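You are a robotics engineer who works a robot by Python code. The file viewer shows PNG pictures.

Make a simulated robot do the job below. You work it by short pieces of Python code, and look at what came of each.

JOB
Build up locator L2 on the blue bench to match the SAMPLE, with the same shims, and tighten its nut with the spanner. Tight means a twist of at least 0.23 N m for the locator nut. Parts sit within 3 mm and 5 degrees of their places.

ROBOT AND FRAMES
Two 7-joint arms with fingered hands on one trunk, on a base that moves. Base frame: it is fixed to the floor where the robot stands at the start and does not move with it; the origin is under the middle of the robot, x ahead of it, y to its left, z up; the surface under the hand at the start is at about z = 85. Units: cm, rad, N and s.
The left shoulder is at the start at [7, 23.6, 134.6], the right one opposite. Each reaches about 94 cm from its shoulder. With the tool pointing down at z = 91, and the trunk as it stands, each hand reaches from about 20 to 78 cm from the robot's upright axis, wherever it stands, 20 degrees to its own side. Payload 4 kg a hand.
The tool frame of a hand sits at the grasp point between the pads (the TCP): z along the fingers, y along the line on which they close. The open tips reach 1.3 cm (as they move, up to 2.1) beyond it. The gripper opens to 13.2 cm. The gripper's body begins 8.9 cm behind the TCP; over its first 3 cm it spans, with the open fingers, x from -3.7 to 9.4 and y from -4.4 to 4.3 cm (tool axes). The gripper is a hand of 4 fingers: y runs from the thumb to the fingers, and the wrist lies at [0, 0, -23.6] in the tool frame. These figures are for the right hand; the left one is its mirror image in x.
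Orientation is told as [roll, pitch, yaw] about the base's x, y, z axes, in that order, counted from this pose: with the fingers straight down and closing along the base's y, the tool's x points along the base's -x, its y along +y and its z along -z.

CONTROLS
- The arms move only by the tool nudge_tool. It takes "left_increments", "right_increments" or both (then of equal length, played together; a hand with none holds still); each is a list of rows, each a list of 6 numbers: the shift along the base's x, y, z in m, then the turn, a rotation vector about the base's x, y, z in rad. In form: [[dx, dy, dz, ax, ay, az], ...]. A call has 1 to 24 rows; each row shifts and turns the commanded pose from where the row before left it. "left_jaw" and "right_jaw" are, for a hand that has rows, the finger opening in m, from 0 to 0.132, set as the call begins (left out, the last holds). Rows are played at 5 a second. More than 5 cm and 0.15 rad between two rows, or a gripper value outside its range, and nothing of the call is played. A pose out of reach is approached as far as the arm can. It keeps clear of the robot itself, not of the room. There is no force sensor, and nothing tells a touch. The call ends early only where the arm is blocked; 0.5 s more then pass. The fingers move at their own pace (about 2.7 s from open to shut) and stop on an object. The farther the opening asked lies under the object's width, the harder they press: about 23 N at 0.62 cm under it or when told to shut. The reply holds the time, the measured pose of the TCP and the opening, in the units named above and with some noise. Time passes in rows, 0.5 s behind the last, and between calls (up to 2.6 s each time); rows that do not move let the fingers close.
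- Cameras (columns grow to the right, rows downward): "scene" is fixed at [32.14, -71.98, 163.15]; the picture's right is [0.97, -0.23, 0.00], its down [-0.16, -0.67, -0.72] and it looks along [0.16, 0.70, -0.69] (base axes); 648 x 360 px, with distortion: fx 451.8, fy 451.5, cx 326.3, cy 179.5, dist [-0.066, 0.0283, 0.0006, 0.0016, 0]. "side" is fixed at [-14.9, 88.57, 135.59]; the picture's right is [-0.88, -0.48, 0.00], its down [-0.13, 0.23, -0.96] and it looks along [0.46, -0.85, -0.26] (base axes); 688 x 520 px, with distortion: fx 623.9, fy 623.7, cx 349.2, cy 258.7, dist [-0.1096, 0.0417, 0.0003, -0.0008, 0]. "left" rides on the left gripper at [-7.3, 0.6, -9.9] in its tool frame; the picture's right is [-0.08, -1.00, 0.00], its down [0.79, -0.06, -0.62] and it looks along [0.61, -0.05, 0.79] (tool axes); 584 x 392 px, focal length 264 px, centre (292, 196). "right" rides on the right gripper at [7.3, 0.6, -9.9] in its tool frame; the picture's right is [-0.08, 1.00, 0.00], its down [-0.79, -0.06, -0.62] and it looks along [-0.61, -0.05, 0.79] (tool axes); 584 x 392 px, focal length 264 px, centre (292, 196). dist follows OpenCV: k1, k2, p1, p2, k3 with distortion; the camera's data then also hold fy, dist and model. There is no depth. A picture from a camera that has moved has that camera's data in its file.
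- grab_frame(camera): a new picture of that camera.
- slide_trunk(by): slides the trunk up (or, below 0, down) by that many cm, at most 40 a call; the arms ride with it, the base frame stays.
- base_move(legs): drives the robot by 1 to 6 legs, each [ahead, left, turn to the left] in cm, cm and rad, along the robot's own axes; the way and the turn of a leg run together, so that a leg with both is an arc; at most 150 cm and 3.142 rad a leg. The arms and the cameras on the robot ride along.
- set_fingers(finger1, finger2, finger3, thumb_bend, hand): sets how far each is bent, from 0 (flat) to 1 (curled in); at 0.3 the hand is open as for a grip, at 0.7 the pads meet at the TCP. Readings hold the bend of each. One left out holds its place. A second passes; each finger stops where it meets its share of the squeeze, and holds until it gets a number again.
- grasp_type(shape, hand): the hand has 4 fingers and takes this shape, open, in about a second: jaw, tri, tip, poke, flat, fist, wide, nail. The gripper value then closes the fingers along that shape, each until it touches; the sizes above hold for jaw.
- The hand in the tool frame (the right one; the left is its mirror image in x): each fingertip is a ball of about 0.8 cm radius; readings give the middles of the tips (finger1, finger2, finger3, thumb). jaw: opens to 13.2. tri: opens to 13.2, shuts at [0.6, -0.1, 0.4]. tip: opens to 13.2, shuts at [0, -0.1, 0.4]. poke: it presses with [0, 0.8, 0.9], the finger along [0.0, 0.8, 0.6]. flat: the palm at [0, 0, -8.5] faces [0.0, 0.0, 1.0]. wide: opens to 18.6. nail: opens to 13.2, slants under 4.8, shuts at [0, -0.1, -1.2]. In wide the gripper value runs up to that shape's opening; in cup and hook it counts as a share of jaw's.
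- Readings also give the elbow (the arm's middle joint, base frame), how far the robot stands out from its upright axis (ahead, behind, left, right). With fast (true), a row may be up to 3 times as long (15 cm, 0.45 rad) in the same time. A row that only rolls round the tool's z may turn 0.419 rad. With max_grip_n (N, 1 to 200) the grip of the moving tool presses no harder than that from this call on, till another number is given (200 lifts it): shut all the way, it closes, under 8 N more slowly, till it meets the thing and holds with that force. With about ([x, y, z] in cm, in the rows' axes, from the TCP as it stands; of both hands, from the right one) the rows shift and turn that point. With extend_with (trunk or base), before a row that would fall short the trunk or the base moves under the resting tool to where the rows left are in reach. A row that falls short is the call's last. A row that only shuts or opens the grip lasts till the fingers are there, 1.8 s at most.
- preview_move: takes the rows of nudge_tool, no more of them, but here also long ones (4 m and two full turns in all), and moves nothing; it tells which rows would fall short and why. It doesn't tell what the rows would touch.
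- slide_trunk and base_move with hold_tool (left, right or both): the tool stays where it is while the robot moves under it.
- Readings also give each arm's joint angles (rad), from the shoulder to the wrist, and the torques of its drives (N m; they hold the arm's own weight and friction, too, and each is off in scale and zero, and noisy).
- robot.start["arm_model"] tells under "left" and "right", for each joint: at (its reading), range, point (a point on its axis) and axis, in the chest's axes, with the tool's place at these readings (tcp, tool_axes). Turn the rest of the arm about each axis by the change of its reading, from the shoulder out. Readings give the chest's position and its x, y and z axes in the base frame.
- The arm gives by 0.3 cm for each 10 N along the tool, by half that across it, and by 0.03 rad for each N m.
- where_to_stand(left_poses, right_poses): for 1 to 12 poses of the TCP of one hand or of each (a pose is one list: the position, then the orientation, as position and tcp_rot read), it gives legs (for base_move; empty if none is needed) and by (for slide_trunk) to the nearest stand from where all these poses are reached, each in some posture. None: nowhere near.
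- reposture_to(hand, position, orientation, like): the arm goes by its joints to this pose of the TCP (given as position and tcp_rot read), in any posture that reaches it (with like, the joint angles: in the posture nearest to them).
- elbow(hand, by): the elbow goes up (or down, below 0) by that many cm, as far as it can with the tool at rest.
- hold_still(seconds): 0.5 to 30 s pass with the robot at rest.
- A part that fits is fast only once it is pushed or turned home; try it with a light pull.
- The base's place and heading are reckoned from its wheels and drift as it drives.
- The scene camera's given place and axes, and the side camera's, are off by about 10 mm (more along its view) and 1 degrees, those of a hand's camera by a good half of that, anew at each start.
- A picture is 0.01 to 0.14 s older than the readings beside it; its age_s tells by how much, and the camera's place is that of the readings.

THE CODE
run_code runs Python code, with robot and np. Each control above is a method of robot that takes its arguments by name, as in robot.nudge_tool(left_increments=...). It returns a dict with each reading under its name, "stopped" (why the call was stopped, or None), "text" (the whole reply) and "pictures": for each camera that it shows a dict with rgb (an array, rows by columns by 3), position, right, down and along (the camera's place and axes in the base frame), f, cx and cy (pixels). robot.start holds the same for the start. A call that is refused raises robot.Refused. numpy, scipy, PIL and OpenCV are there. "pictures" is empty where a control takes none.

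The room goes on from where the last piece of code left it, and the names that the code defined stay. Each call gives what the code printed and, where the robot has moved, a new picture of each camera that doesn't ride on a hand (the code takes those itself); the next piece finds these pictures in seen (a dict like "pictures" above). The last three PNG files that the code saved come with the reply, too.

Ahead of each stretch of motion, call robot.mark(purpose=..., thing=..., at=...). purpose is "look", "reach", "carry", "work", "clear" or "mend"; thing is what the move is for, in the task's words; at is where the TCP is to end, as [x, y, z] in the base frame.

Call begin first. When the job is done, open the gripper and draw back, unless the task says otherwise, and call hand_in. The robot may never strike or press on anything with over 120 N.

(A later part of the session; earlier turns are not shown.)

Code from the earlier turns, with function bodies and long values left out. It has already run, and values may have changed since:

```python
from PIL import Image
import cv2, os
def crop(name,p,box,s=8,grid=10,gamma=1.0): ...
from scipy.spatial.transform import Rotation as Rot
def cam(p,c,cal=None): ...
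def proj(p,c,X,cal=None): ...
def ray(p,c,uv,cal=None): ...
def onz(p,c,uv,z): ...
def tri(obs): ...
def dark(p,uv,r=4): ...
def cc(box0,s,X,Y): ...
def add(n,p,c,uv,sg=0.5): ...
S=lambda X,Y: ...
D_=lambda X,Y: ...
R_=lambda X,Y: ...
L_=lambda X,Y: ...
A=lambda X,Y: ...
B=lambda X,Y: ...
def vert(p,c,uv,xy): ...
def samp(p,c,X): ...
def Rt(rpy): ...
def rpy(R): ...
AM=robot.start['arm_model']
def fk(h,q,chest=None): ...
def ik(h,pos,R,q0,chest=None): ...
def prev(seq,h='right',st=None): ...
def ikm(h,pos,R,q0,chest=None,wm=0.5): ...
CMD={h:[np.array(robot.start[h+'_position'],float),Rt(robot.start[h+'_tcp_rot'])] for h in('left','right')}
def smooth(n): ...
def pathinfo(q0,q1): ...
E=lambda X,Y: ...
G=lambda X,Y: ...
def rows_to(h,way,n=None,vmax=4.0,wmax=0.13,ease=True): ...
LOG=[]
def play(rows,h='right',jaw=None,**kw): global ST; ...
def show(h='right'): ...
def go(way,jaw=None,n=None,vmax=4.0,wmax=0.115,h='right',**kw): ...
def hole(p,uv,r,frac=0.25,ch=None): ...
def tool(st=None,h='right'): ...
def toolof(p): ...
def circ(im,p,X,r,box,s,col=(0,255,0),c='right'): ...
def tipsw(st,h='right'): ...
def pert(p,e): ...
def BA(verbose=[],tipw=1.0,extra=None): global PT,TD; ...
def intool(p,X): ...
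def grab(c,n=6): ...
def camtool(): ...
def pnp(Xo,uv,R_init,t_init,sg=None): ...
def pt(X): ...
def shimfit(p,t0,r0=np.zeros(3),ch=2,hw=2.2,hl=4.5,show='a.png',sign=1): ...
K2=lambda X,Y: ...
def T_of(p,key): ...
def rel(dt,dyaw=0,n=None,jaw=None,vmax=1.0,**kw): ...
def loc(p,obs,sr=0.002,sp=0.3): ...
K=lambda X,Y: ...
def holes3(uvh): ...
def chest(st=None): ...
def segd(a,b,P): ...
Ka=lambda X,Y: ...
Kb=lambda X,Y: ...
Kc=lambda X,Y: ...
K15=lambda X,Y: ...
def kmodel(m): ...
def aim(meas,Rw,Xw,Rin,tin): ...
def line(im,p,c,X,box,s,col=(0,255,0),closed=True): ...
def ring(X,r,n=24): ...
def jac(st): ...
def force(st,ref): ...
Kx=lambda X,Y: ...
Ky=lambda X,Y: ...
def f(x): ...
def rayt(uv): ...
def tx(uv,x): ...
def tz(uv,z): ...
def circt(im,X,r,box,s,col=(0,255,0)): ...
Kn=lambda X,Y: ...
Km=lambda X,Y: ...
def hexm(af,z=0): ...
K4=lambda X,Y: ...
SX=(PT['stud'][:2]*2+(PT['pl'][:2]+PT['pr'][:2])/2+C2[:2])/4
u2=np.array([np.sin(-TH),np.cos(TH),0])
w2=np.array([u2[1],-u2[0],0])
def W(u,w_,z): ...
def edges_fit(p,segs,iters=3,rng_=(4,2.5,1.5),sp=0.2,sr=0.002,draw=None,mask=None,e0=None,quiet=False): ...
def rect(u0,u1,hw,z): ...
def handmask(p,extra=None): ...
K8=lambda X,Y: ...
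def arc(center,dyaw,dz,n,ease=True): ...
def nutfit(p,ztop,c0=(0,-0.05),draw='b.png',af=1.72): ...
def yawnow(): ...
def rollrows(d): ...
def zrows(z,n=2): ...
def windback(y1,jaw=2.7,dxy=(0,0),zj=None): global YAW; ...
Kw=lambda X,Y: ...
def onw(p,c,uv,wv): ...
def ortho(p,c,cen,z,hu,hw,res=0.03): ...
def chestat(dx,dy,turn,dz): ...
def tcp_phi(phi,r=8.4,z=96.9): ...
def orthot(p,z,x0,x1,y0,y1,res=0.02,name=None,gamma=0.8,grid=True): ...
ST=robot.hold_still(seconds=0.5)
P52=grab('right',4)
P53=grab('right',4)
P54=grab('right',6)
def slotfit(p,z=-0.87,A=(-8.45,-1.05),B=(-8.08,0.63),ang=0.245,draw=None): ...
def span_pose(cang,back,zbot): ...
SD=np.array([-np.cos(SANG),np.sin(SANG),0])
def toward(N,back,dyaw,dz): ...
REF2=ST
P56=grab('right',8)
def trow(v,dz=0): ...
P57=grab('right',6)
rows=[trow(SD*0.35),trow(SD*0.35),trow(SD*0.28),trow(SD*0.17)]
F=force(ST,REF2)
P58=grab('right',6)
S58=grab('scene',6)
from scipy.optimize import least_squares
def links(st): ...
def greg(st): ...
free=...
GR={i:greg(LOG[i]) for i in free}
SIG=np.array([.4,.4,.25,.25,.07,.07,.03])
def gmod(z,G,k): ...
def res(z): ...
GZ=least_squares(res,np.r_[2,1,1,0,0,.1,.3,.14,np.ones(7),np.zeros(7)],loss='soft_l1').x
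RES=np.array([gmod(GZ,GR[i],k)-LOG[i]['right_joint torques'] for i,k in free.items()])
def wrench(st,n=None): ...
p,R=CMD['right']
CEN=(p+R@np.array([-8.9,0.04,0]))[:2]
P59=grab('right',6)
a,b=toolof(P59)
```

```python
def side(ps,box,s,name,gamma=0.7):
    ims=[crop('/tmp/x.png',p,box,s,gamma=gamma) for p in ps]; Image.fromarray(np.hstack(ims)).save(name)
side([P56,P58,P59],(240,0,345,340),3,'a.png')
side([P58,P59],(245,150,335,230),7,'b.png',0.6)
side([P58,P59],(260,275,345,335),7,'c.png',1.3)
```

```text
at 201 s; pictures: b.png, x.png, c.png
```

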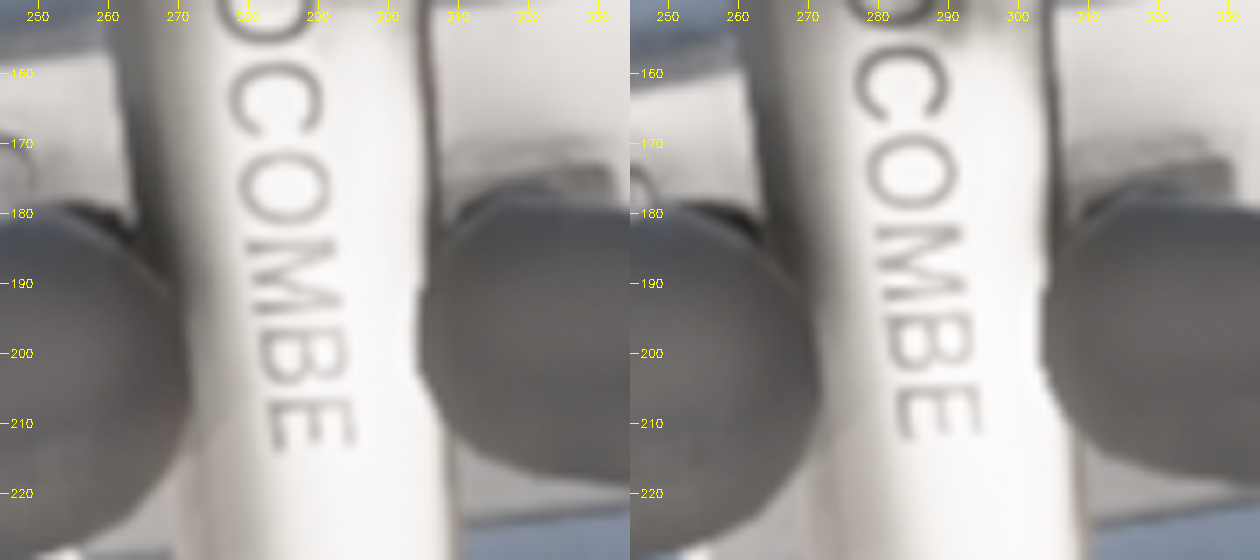

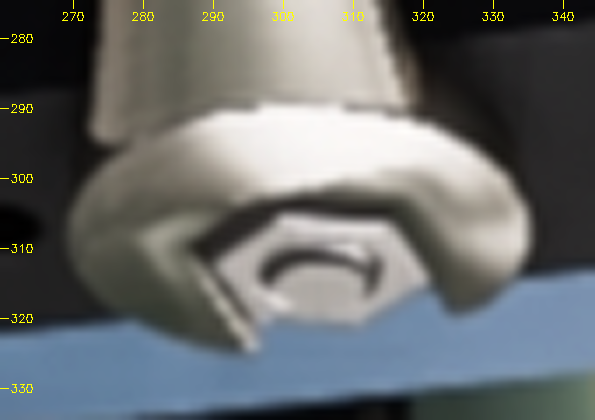

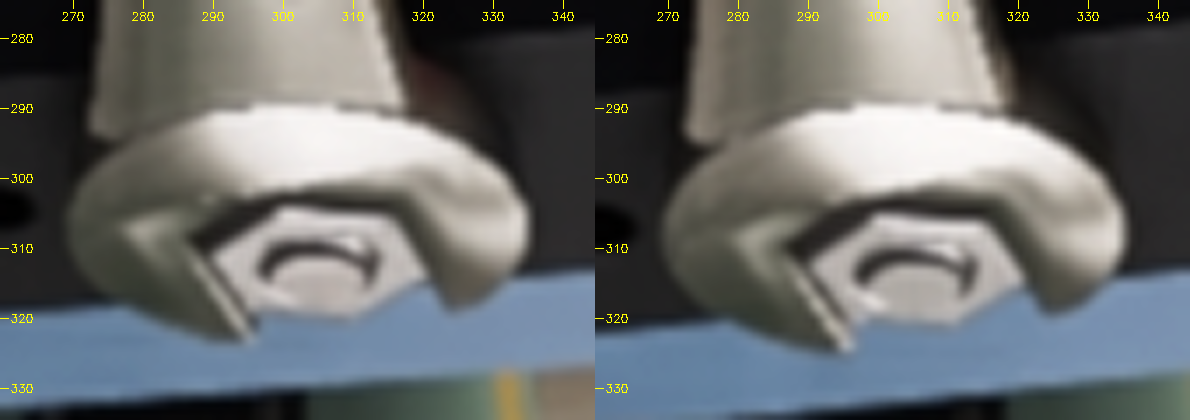

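```python
def hp(p):
    g=np.log(p['rgb'].astype(np.float32).mean(2)+8); g=cv2.resize(g,None,fx=4,fy=4,interpolation=cv2.INTER_CUBIC)
    return np.clip(cv2.GaussianBlur(g,(0,0),1.5)-cv2.GaussianBlur(g,(0,0),7),-0.12,0.12)
BOX={'G':(270,88,287,110),'RIN':(273,110,289,140),'DC':(275,142,293,168),'OM':(277,170,295,194),'BE':(280,195,298,216),'17':(283,256,304,277),'head':(284,296,330,326)}
def shifts(p0,p1):
    h0,h1=hp(p0),hp(p1); out={}
    for k,(x0,y0,x1,y1) in BOX.items():
        T=h0[y0*4:y1*4,x0*4:x1*4]; I=h1[y0*4-24:y1*4+24,x0*4-24:x1*4+24]; r=cv2.matchTemplate(I,T,cv2.TM_CCOEFF_NORMED); _,mv,_,l=cv2.minMaxLoc(r)
        out[k]=((l[0]-24)/4,(l[1]-24)/4,round(mv,2))
    return out
for nm,P in dict(P52=P52,P53=P53,P54=P54,P56=P56,P57=P57,P59=P59).items(): print(nm,shifts(P58,P))
side([P56,P58,P59],(225,0,345,340),3,'a.png')
side([P52,P54],(235,160,345,225),6,'b.png',0.5)
crop('c.png',P59,(235,160,345,225),11,gamma=0.45)
```

```text
P52 {'G': (0.75, 1.75, 0.75), 'RIN': (0.5, 2.0, 0.65), 'DC': (0.25, 2.0, 0.89), 'OM': (0.0, 1.75, 0.94), 'BE': (-0.25, 1.5, 0.93), '17': (-1.0, 0.5, 0.94), 'head': (-5.25, 1.5, 0.33)}
P53 {'G': (0.75, 0.5, 0.76), 'RIN': (0.5, 0.5, 0.53), 'DC': (0.5, 0.5, 0.86), 'OM': (0.5, 0.25, 0.95), 'BE': (0.25, 0.25, 0.93), '17': (-0.25, 0.0, 0.95), 'head': (-4.75, 1.75, 0.25)}
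P54 {'G': (0.5, 0.25, 0.79), 'RIN': (0.5, 0.25, 0.59), 'DC': (0.25, 0.25, 0.9), 'OM': (0.25, 0.25, 0.94), 'BE': (0.25, 0.0, 0.92), '17': (0.0, 0.0, 0.95), 'head': (-4.5, 1.75, 0.25)}
P56 {'G': (-0.25, 0.0, 0.95), 'RIN': (-0.25, 0.0, 0.82), 'DC': (0.0, 0.0, 0.98), 'OM': (0.0, 0.0, 1.0), 'BE': (0.0, 0.0, 1.0), '17': (0.25, 0.0, 0.99), 'head': (1.25, 0.25, 0.35)}
P57 {'G': (0.5, 0.0, 0.68), 'RIN': (0.25, 0.0, 0.79), 'DC': (0.25, 0.0, 0.98), 'OM': (0.0, 0.0, 1.0), 'BE': (0.0, 0.0, 1.0), '17': (-0.25, 0.0, 0.99), 'head': (0.0, 0.5, 0.31)}
P59 {'G': (-0.75, -2.0, 0.67), 'RIN': (-1.0, -2.25, 0.74), 'DC': (-0.75, -2.25, 0.83), 'OM': (-0.5, -2.25, 0.97), 'BE': (-0.5, -2.0, 0.97), '17': (0.0, -0.5, 0.98), 'head': (0.25, 1.0, 0.93)}
at 201 s; pictures: x.png, b.png, c.png
```

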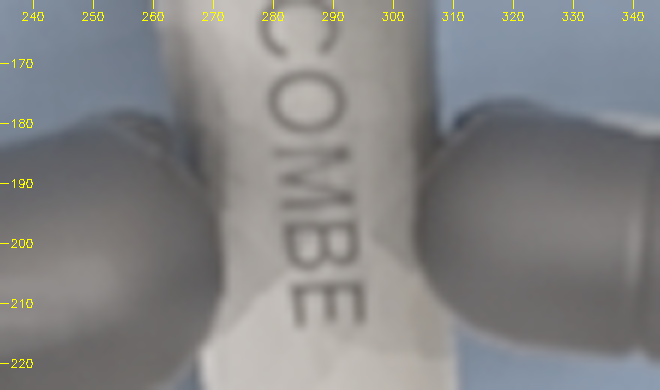

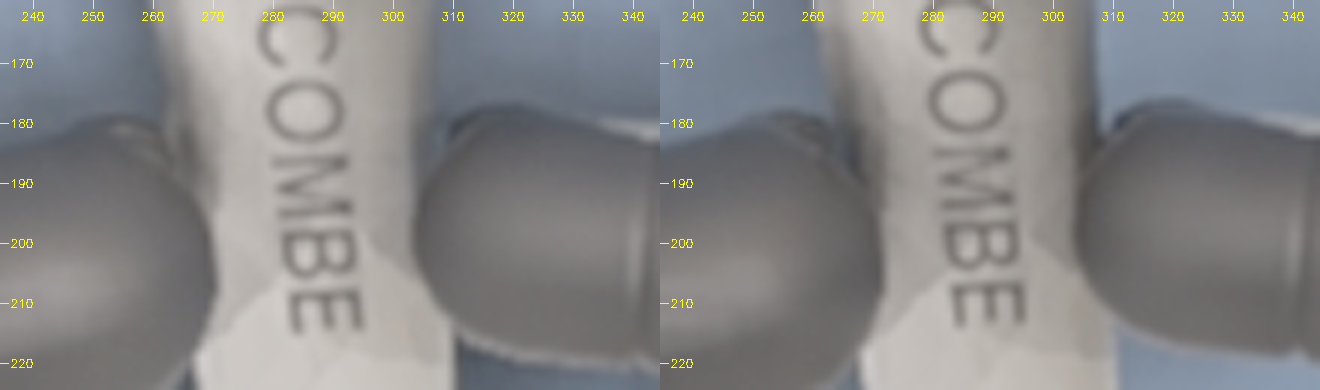

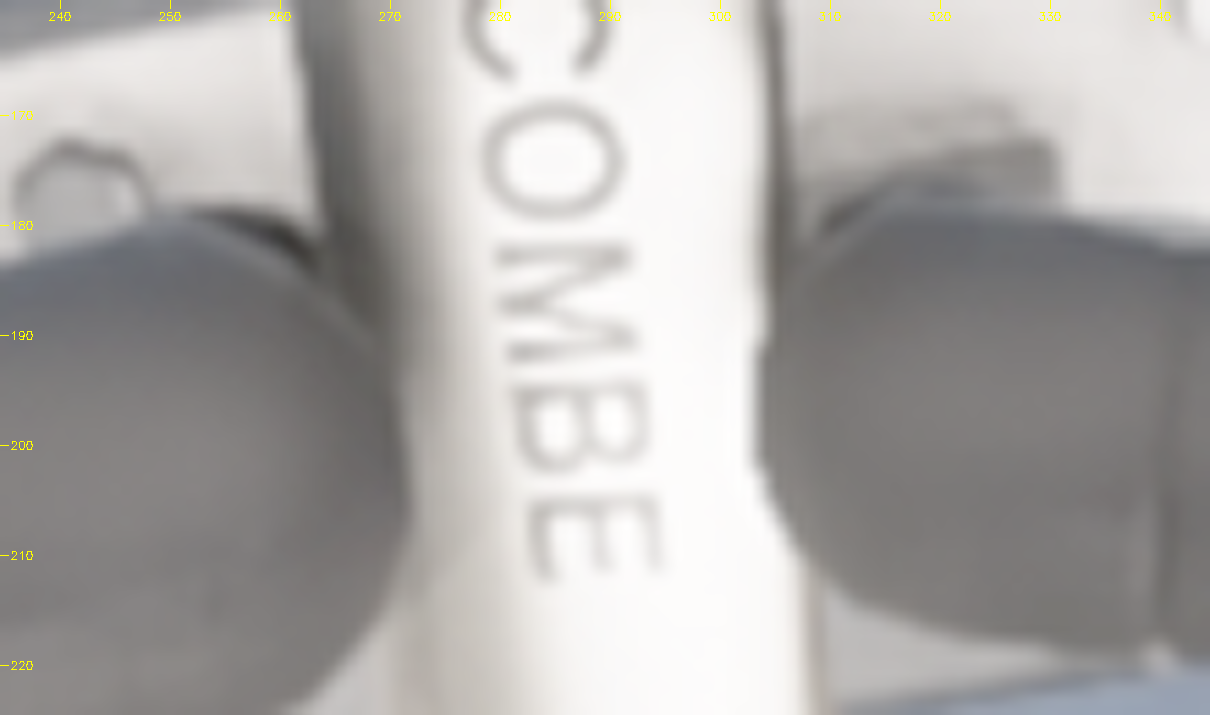

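```python
for i in list(range(26,63))+list(range(70,len(LOG))):
    s=LOG[i]; print(i,s['time_s'],s['right_shape'],s['right_grip_width'],s['right_bend'],s['right_fingertips'])
print(ST['text'])
import glob,linecache
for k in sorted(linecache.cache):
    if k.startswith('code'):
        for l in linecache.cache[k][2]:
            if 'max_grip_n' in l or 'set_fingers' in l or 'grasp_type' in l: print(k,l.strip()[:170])
```

```text
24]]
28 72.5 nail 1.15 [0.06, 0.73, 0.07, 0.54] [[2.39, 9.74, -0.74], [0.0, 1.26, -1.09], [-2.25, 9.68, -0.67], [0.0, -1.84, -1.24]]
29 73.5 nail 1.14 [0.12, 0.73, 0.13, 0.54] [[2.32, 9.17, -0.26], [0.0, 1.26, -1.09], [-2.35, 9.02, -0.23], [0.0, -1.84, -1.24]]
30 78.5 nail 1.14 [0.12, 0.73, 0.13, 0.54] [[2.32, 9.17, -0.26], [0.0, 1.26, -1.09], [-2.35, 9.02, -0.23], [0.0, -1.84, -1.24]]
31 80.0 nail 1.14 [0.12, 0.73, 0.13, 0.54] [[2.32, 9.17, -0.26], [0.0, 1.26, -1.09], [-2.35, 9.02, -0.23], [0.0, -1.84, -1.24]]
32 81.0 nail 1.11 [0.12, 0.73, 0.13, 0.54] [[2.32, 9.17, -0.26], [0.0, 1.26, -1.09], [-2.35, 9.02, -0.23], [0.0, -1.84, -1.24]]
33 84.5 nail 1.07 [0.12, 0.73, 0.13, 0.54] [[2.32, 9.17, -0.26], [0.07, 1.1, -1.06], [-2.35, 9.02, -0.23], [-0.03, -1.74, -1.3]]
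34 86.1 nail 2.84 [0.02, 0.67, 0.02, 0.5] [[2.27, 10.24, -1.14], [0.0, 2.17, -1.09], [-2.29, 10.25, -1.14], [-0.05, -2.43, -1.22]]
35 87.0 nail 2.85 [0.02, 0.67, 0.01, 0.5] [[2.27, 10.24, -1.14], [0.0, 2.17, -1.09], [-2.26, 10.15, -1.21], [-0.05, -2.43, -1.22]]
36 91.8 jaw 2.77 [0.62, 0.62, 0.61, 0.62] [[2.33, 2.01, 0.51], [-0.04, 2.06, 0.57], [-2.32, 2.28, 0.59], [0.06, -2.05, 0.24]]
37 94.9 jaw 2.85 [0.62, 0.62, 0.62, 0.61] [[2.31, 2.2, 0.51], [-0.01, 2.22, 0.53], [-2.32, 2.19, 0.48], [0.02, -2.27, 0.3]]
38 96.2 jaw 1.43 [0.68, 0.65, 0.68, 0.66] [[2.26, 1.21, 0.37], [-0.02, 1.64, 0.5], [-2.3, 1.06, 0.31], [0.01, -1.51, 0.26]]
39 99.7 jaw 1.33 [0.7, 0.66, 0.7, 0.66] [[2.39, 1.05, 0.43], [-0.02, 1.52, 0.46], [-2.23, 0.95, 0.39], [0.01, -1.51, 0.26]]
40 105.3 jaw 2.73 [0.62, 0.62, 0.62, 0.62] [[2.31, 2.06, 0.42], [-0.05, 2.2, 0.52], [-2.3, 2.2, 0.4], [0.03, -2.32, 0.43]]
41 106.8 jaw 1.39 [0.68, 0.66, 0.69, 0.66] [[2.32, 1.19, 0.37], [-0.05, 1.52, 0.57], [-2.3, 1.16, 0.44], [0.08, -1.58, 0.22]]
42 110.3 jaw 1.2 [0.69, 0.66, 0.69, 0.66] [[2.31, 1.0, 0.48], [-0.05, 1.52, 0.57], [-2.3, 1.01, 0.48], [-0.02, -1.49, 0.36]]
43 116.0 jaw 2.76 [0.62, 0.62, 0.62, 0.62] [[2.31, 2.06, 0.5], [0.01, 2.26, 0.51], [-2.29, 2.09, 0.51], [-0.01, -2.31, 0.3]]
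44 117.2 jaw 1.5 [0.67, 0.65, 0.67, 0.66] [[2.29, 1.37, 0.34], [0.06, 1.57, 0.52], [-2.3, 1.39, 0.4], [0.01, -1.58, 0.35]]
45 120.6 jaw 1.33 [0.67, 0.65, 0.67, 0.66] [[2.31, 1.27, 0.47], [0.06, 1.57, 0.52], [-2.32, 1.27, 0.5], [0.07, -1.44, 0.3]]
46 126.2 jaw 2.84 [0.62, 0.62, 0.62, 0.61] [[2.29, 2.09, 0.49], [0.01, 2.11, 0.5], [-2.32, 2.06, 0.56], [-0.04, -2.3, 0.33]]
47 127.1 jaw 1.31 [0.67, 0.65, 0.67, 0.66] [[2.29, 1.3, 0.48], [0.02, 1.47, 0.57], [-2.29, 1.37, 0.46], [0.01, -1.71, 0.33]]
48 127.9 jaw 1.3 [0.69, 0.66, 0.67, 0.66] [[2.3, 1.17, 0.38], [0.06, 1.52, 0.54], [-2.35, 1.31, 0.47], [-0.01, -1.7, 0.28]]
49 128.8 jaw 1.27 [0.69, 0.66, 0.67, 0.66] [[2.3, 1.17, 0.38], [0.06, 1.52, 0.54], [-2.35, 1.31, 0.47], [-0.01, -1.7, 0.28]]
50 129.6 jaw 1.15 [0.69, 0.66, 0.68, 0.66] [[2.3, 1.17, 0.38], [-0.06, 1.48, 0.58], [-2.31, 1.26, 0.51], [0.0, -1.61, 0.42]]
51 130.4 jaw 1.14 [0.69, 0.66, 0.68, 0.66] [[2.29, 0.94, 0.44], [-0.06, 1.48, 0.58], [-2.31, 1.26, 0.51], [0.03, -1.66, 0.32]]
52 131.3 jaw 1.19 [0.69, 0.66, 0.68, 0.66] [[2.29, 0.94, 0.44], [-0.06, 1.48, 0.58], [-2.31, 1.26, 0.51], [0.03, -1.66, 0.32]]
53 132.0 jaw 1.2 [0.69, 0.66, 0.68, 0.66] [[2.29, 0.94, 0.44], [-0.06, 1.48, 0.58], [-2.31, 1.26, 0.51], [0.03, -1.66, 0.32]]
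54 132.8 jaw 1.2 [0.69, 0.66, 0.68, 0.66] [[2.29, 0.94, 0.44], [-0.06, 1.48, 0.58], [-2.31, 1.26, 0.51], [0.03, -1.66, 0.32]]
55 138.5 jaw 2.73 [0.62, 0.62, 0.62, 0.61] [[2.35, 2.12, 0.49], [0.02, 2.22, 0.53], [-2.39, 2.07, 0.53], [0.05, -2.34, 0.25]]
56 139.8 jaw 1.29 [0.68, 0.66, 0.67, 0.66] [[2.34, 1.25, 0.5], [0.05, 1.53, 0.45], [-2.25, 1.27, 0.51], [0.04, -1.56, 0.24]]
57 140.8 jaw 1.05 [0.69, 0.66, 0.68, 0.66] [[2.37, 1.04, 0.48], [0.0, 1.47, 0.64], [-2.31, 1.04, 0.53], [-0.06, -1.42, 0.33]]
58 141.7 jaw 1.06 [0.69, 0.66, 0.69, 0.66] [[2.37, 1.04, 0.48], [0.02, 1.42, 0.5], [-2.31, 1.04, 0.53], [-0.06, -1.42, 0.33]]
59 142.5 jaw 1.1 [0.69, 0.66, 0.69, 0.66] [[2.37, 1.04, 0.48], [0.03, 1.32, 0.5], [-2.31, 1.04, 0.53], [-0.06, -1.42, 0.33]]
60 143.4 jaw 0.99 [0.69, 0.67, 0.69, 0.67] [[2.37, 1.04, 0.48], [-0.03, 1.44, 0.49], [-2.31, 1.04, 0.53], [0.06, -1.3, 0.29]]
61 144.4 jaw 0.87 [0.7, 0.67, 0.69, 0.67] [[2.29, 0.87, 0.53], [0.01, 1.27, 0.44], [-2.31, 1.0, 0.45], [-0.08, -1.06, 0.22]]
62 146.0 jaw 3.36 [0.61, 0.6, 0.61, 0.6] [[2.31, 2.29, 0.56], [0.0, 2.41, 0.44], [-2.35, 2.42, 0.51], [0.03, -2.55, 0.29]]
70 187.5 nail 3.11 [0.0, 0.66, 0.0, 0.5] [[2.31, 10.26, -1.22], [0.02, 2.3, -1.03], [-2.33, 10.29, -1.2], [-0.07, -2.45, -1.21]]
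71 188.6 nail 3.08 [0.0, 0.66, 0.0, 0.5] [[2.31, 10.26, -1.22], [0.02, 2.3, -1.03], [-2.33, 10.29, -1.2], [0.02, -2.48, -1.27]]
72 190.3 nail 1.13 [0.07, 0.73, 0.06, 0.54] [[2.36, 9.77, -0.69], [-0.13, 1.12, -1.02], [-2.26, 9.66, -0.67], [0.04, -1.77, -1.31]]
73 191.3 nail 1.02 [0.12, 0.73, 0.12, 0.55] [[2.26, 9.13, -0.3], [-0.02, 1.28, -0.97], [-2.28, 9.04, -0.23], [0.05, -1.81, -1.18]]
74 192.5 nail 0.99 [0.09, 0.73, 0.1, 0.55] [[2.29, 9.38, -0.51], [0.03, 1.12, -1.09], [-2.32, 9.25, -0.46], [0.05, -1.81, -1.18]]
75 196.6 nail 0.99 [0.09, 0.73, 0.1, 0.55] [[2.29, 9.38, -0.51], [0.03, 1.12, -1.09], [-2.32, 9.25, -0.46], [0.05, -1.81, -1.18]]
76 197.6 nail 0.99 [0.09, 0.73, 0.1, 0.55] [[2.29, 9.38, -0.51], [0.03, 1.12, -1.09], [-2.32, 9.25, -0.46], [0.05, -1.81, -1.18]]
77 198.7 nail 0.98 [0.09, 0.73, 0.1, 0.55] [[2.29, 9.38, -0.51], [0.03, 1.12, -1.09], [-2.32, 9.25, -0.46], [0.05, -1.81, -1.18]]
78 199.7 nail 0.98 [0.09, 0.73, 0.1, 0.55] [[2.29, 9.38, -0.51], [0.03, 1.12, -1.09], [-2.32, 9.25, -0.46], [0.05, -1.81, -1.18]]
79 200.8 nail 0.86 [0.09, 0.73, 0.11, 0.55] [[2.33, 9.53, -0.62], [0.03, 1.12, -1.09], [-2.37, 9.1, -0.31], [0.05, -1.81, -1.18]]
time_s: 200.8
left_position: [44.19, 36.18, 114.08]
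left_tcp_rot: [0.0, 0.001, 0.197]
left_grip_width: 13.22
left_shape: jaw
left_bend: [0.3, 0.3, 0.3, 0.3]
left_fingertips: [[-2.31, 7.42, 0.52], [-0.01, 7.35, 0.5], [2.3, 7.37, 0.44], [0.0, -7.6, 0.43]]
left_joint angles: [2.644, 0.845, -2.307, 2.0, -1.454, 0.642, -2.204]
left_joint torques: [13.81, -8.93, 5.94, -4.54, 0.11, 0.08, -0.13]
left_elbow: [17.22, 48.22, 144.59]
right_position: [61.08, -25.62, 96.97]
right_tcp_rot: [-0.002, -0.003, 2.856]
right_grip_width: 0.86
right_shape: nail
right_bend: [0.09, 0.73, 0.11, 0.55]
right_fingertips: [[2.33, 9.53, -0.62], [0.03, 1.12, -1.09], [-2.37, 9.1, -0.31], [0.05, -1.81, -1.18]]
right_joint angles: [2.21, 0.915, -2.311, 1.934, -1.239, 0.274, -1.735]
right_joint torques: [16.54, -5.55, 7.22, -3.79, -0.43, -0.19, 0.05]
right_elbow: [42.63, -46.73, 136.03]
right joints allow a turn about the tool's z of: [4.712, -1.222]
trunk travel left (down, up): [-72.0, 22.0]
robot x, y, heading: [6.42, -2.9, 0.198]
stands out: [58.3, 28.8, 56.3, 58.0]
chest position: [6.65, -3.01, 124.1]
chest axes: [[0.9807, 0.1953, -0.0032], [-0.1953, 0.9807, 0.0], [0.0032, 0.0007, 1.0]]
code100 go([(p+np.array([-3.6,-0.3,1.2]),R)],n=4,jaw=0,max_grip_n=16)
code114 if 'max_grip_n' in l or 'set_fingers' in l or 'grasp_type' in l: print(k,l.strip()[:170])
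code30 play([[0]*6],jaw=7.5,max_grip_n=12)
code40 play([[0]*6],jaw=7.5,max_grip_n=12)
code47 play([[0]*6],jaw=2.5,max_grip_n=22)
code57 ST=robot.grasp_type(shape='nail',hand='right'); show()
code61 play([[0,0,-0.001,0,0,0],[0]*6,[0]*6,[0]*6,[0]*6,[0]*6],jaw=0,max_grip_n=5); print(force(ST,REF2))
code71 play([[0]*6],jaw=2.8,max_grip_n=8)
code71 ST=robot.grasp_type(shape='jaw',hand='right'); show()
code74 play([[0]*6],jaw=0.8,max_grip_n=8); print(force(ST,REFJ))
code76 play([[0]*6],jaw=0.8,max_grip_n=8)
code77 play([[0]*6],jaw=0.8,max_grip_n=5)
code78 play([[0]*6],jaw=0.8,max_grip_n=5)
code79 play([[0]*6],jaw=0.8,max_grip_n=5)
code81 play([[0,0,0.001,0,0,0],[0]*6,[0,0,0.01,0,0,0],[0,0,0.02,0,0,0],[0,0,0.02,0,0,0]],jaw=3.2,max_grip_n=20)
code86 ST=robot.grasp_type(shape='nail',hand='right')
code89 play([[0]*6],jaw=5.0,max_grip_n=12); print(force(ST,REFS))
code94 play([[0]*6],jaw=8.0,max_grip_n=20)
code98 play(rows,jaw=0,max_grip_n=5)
at 201 s; pictures: none, as the robot has not moved
```

```python
play(arc(CEN,-0.03,0,2))
print(wrench(ST))
P60=grab('right',6); a,b=toolof(P60); print(a,rpy(b))
print(shifts(P59,P60))
side([P59,P60],(245,150,335,230),7,'b.png',0.6)
side([P59,P60],(260,275,345,335),7,'c.png',1.3)
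orthot(P60,-0.87,-5,-12.5,-3.5,3.5,0.01,'a.png');
```

```text
t 201.7 cmd [ 60.96 -26.06  96.71] [0.    0.    2.824] is [60.92, -26.07, 96.9] [0.0, -0.002, 2.826] w 0.74
  tips [[2.35, 8.19, 0.13], [0.03, 1.12, -1.09], [-2.31, 8.89, -0.15], [0.05, -1.81, -1.18]] bend [0.22, 0.73, 0.14, 0.55]
  q [2.21, 0.922, -2.311, 1.937, -1.246, 0.271, -1.709] tq [15.51, -4.76, 6.89, -2.86, -0.59, 0.49, 0.06] elbow [42.09, -47.08, 135.87] chest [6.7, -3.02, 124.1]
(array([ 2.3 , -2.01, -0.16]), array([-0.012,  0.025, -0.01 ]), np.float64(0.192), np.float64(0.035))
[ 60.935 -25.974  96.874] [-0.001 -0.005  2.824]
{'G': (-0.75, -0.5, 0.86), 'RIN': (-0.75, -0.75, 0.64), 'DC': (-0.5, -0.75, 0.86), 'OM': (-0.5, -0.5, 0.96), 'BE': (-0.5, -0.5, 0.96), '17': (-0.25, 0.0, 0.99), 'head': (0.0, 0.5, 0.96)}
at 202 s; pictures: scene, side, x.png, c.png, a.png
```

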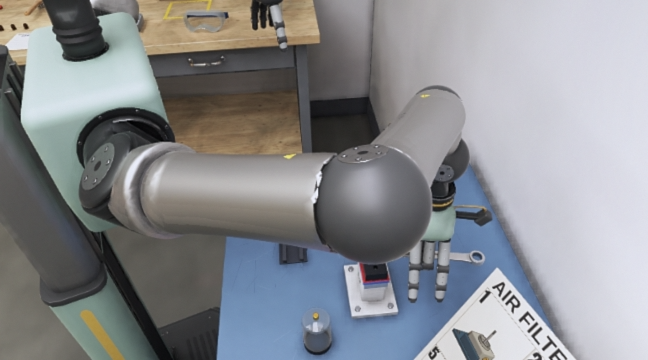

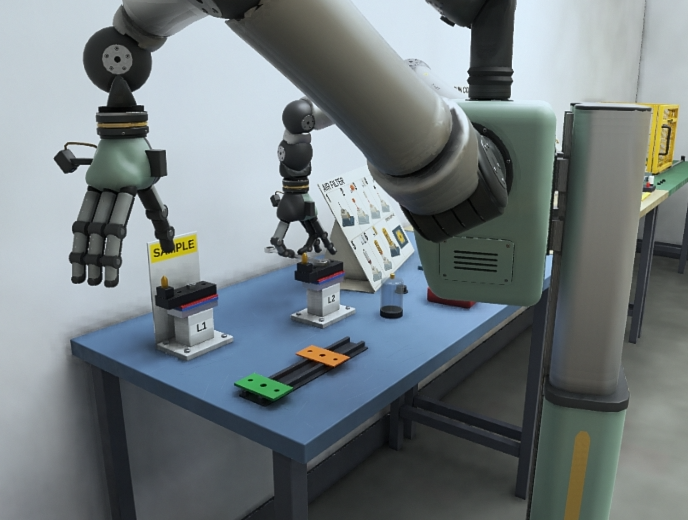

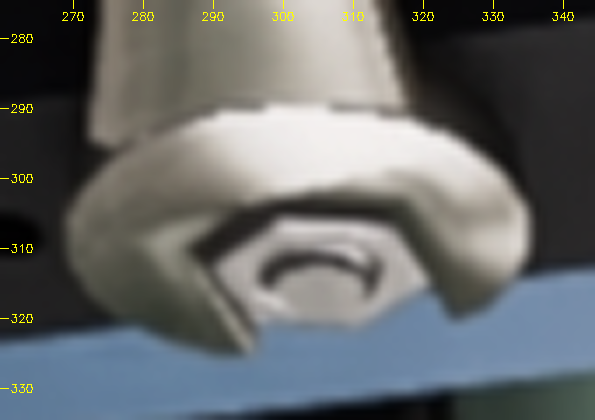

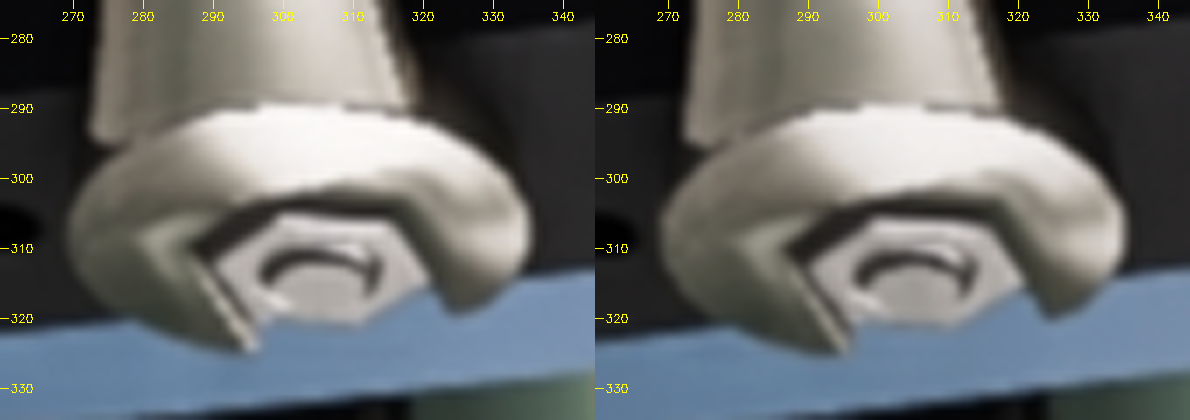

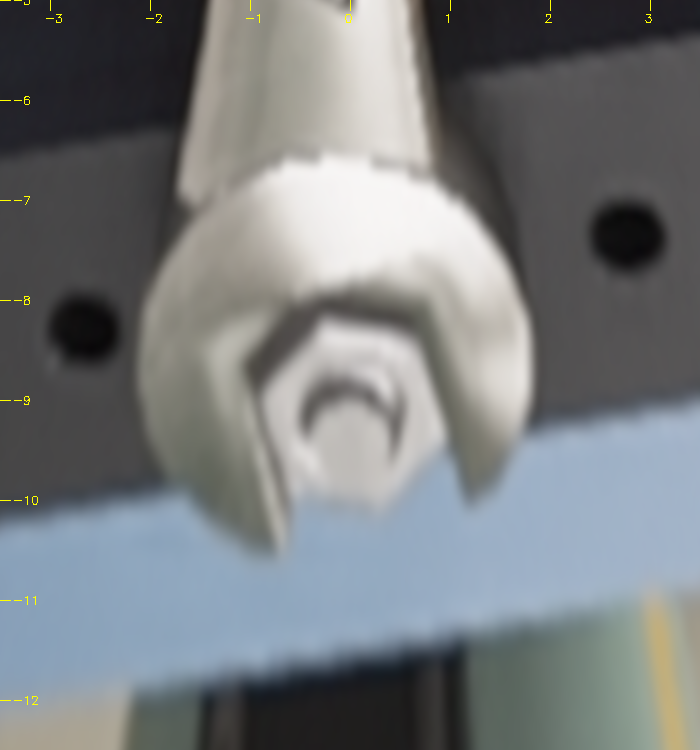

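```python
def side(ps,box,s,name,gamma=0.7):
    ims=[crop('/tmp/x.bmp',p,box,s,gamma=gamma) for p in ps]; Image.fromarray(np.hstack(ims)).save(name)
side([P58,P60],(240,160,335,225),7,'a.png',0.5)
BOX.update({'thumbjoint':(165,183,205,215),'f2joint':(368,173,408,200),'f2seam':(334,184,348,218)})
for nm,P in dict(P52=P52,P53=P53,P54=P54,P59=P59,P60=P60).items(): print(nm,{k:v for k,v in shifts(P58,P).items() if k in('OM','thumbjoint','f2joint','f2seam')})
Image.fromarray(cv2.resize(P60['rgb'],None,fx=2,fy=2,interpolation=cv2.INTER_CUBIC)).save('b.png')
D60=grab('side',10); crop('c.png',D60,(245,205,345,285),10,gamma=0.7);
```

```text
P52 {'OM': (0.0, 1.75, 0.94), 'thumbjoint': (-1.75, 0.5, 0.67), 'f2joint': (0.25, 0.0, 0.7), 'f2seam': (1.0, 0.25, 0.68)}
P53 {'OM': (0.5, 0.25, 0.95), 'thumbjoint': (-0.25, 0.0, 0.75), 'f2joint': (0.25, -0.25, 0.82), 'f2seam': (0.75, -0.5, 0.64)}
P54 {'OM': (0.25, 0.25, 0.94), 'thumbjoint': (-0.25, 0.0, 0.86), 'f2joint': (0.0, -0.25, 0.84), 'f2seam': (0.5, -0.5, 0.66)}
P59 {'OM': (-0.5, -2.25, 0.97), 'thumbjoint': (0.0, 0.0, 0.98), 'f2joint': (-1.25, -0.25, 0.92), 'f2seam': (-0.75, -0.25, 0.96)}
P60 {'OM': (-1.25, -2.75, 0.96), 'thumbjoint': (0.0, 0.0, 0.98), 'f2joint': (-2.0, -0.5, 0.9), 'f2seam': (-1.75, -0.75, 0.95)}
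at 202 s; pictures: a.png, b.png, c.png
```

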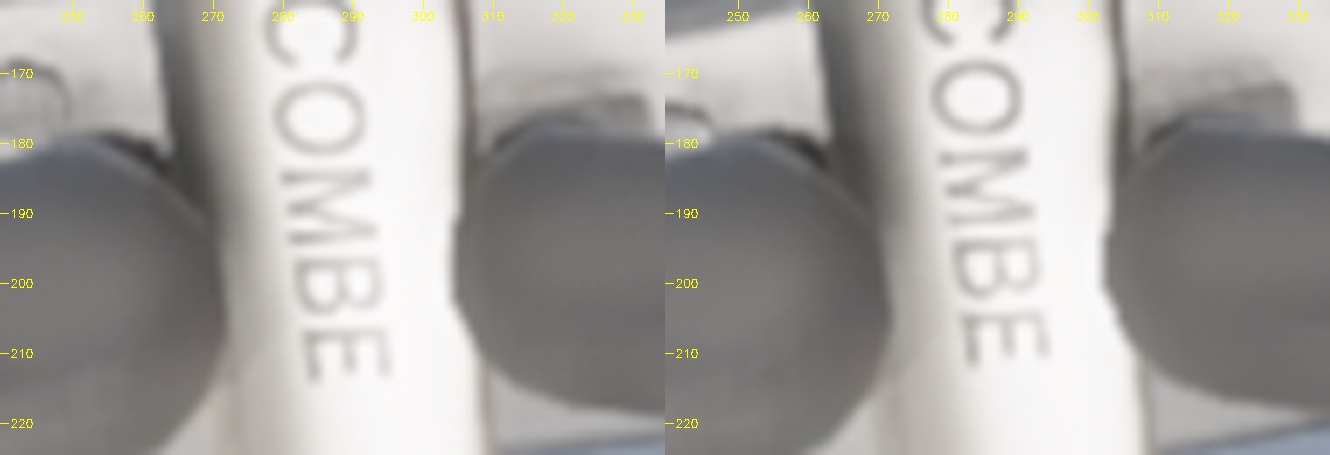

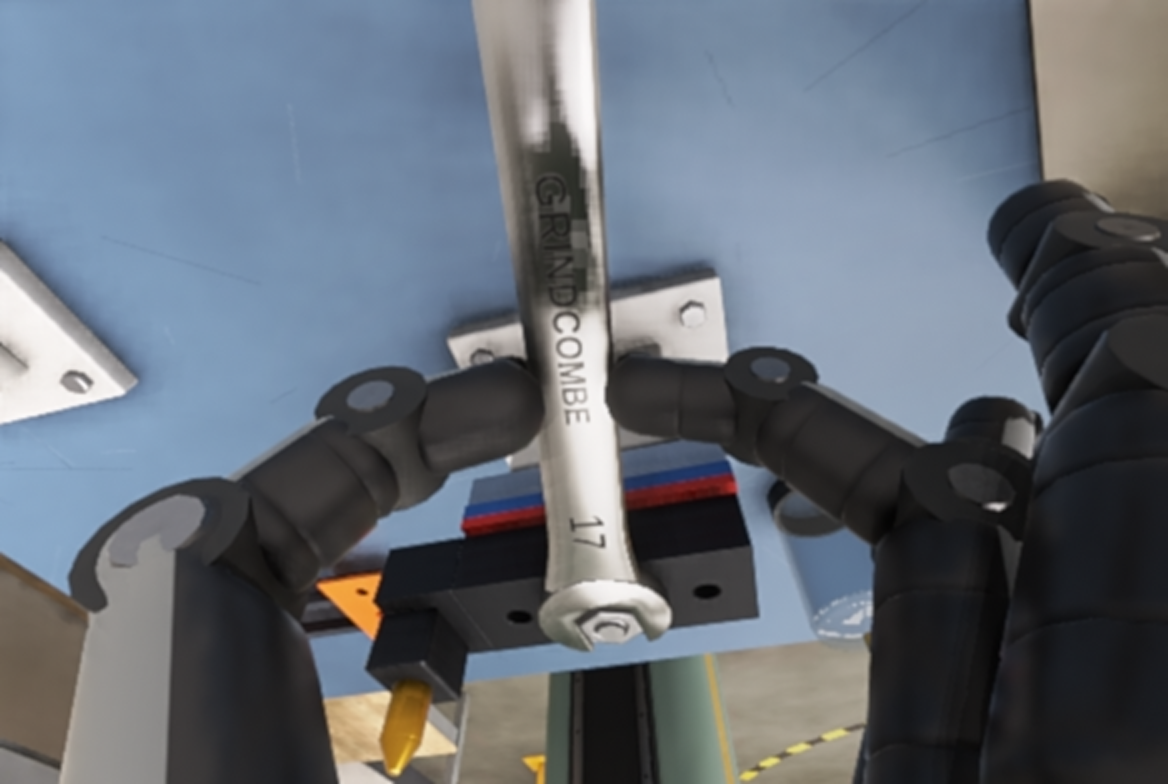

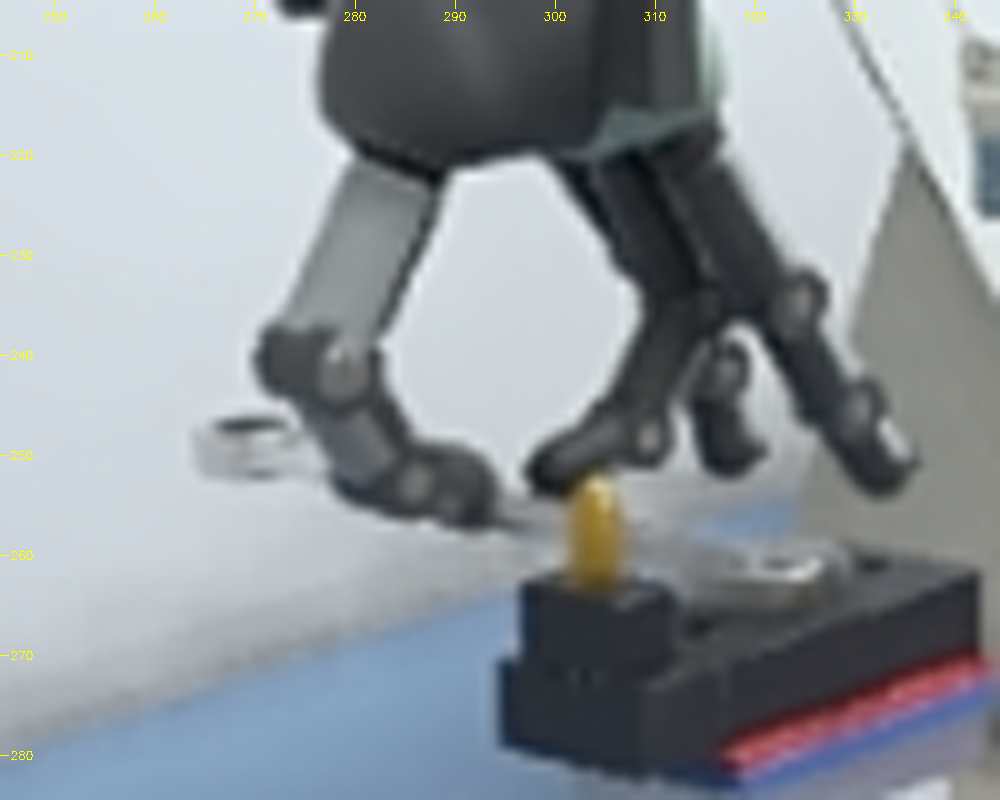

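```python
for k,v in PT.items():
    d=np.array(v[:2])-SX; print(k,np.round(v,2),'u,w',round(d@u2[:2],2),round(d@w2[:2],2))
print(u2,w2)
crop('a.png',P59,(210,120,400,290),5,gamma=0.8)
S60=grab('scene',6); crop('b.png',S60,(330,240,520,340),6,gamma=0.8);
```

```text
BL [ 49.89 -18.02  86.64] u,w 4.7 -3.22
BR [ 48.61 -27.33  86.75] u,w -4.69 -3.23
Bfl [ 57.76 -17.83  86.13] u,w 5.95 4.55
Bfr [ 56.05 -29.65  86.14] u,w -5.98 4.46
Bnl [ 48.79 -16.59  86.13] u,w 5.97 -4.51
Bnr [ 47.19 -28.43  86.13] u,w -5.98 -4.48
Cnl [62.4   9.72 86.14] u,w 33.88 5.41
Cnr [60.88 -2.09 86.13] u,w 21.97 5.5
Stip [ 66.98   9.4  101.05] u,w 34.18 9.99
Tfl [ 55.2  -18.94  94.  ] u,w 4.51 2.16
Tfr [ 54.03 -27.86  94.  ] u,w -4.48 2.21
Tnl [ 50.9  -18.38  93.99] u,w 4.48 -2.17
Tnr [ 49.68 -27.26  94.  ] u,w -4.49 -2.18
bc [39.11 -9.86 87.  ] u,w 11.32 -15.01
bf [ 42.09 -10.26  87.01] u,w 11.33 -12.0
bn [36.14 -9.45 87.01] u,w 11.32 -18.01
cardl [ 71.59   8.54 106.51] u,w 33.95 14.67
cardr [ 70.04  -3.21 106.51] u,w 22.11 14.73
gc [42.27 13.34 86.93] u,w 34.74 -15.02
gf [45.26 12.92 86.94] u,w 34.73 -12.01
gn [39.31 13.76 86.94] u,w 34.75 -18.01
jaw [82.73 -8.54 85.71] u,w 18.54 28.02
kc [ 70.1  -31.24  87.01] u,w -5.66 18.59
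kl [ 71.01 -28.39  87.  ] u,w -2.71 19.1
kr [ 69.18 -34.11  87.01] u,w -8.63 18.07
ktip [ 71.92 -25.33  91.08] u,w 0.44 19.59
nut [58.32 -2.58 85.86] u,w 21.14 3.03
oc [40.17 -2.13 86.72] u,w 19.12 -15.01
of [43.14 -2.54 86.73] u,w 19.12 -12.01
on [37.19 -1.72 86.73] u,w 19.13 -18.02
pl [ 52.85 -20.15  96.25] u,w 2.99 -0.01
pr [ 52.02 -26.08  96.26] u,w -3.0 -0.02
rc [41.23  5.61 86.82] u,w 26.93 -15.01
rf [44.2   5.2  86.83] u,w 26.93 -12.01
ring [ 80.04 -26.04  86.08] u,w 0.84 27.73
rn [38.25  6.01 86.83] u,w 26.93 -18.01
stud [ 52.45 -23.11  97.9 ] u,w -0.0 0.0
[0.136 0.991 0.   ] [ 0.991 -0.136  0.   ]
at 202 s; pictures: a.png, b.png
```

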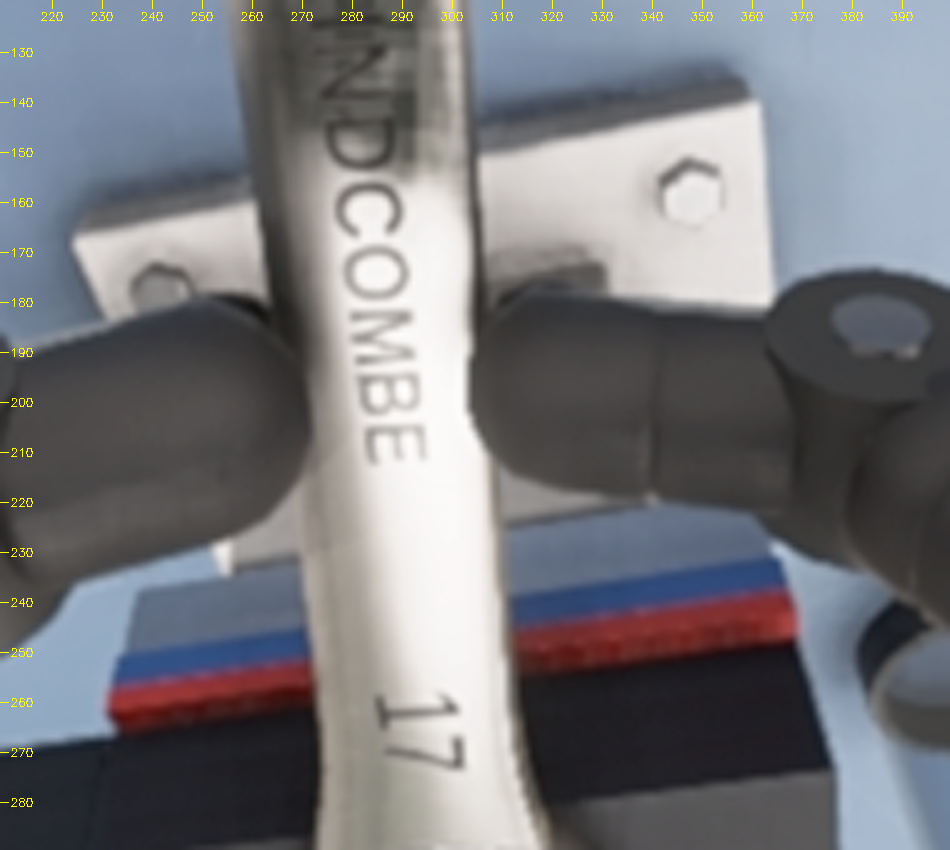

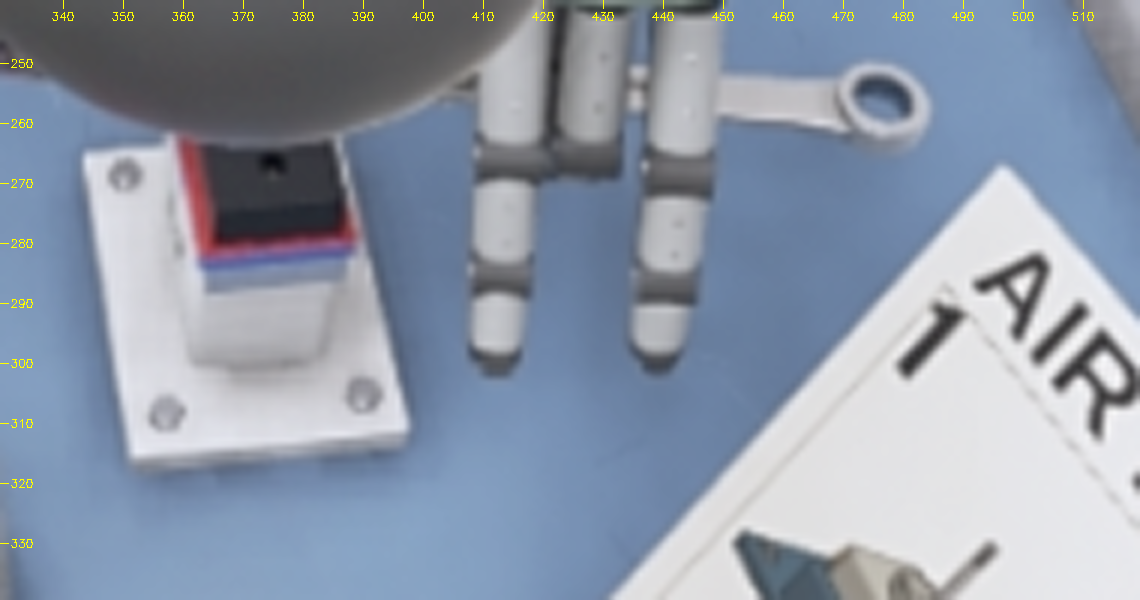

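```python
robot.mark(purpose='mend',thing='spanner (creeping in the pinch): take it off the nut to grip it anew',at=[65.8,-24.3,85.8])
YAW_END1=rpy(CMD['right'][1])[2]
rows=arc(CEN,0.028,0,2)
R=Rot.from_rotvec([0,0,0.028]).as_matrix()@CMD['right'][1]
rows+=[trow(-SD*s) for s in (0.25,0.4,0.5,0.6,0.6,0.5)]
play(rows)
print(wrench(ST))
P61=grab('right',6); a,b=toolof(P61); print(a,rpy(b))
print(shifts(P60,P61))
side([P60,P61],(240,160,335,225),7,'a.png',0.5)
x,wa=nutfit(P61,97.8,c0=(-11.7,0.8),draw='b.png')
orthot(P61,-0.87,-6,-13.5,-3.5,3.5,0.01,'c.png');
```

```text
t 203.7 cmd [ 63.88 -25.91  96.71] [0.    0.    2.852] is [63.88, -25.94, 96.83] [-0.001, -0.003, 2.853] w 0.66
  tips [[2.28, 7.97, 0.28], [0.01, 1.08, -0.86], [-2.32, 8.29, 0.16], [0.02, -1.68, -1.17]] bend [0.26, 0.72, 0.19, 0.55]
  q [2.182, 0.857, -2.325, 1.819, -1.216, 0.309, -1.789] tq [17.66, -4.61, 7.73, -3.47, 0.1, -0.07, 0.07] elbow [43.26, -44.9, 136.48] chest [6.71, -2.94, 124.14]
(array([-0.02, -0.04, -0.35]), array([-0.002, -0.012, -0.011]), np.float64(0.016), np.float64(0.039))
[ 63.966 -25.87   96.711] [-0.002 -0.004  2.853]
{'G': (3.0, -0.5, 0.66), 'RIN': (3.25, -0.75, 0.63), 'DC': (3.0, -0.75, 0.79), 'OM': (3.25, -0.75, 0.93), 'BE': (3.25, -0.75, 0.91), '17': (3.25, -0.5, 0.87), 'head': (4.25, 0.25, 0.3), 'thumbjoint': (1.25, 0.5, 0.97), 'f2joint': (0.75, -0.75, 0.94), 'f2seam': (0.75, -1.75, 0.9)}
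nut in tool [-11.438   0.815] -1.09 angle in tool -0.28 af 1.692 score 31.4 corner angle in base 1.039
at 204 s; pictures: scene, side, a.png, b.png, c.png
```

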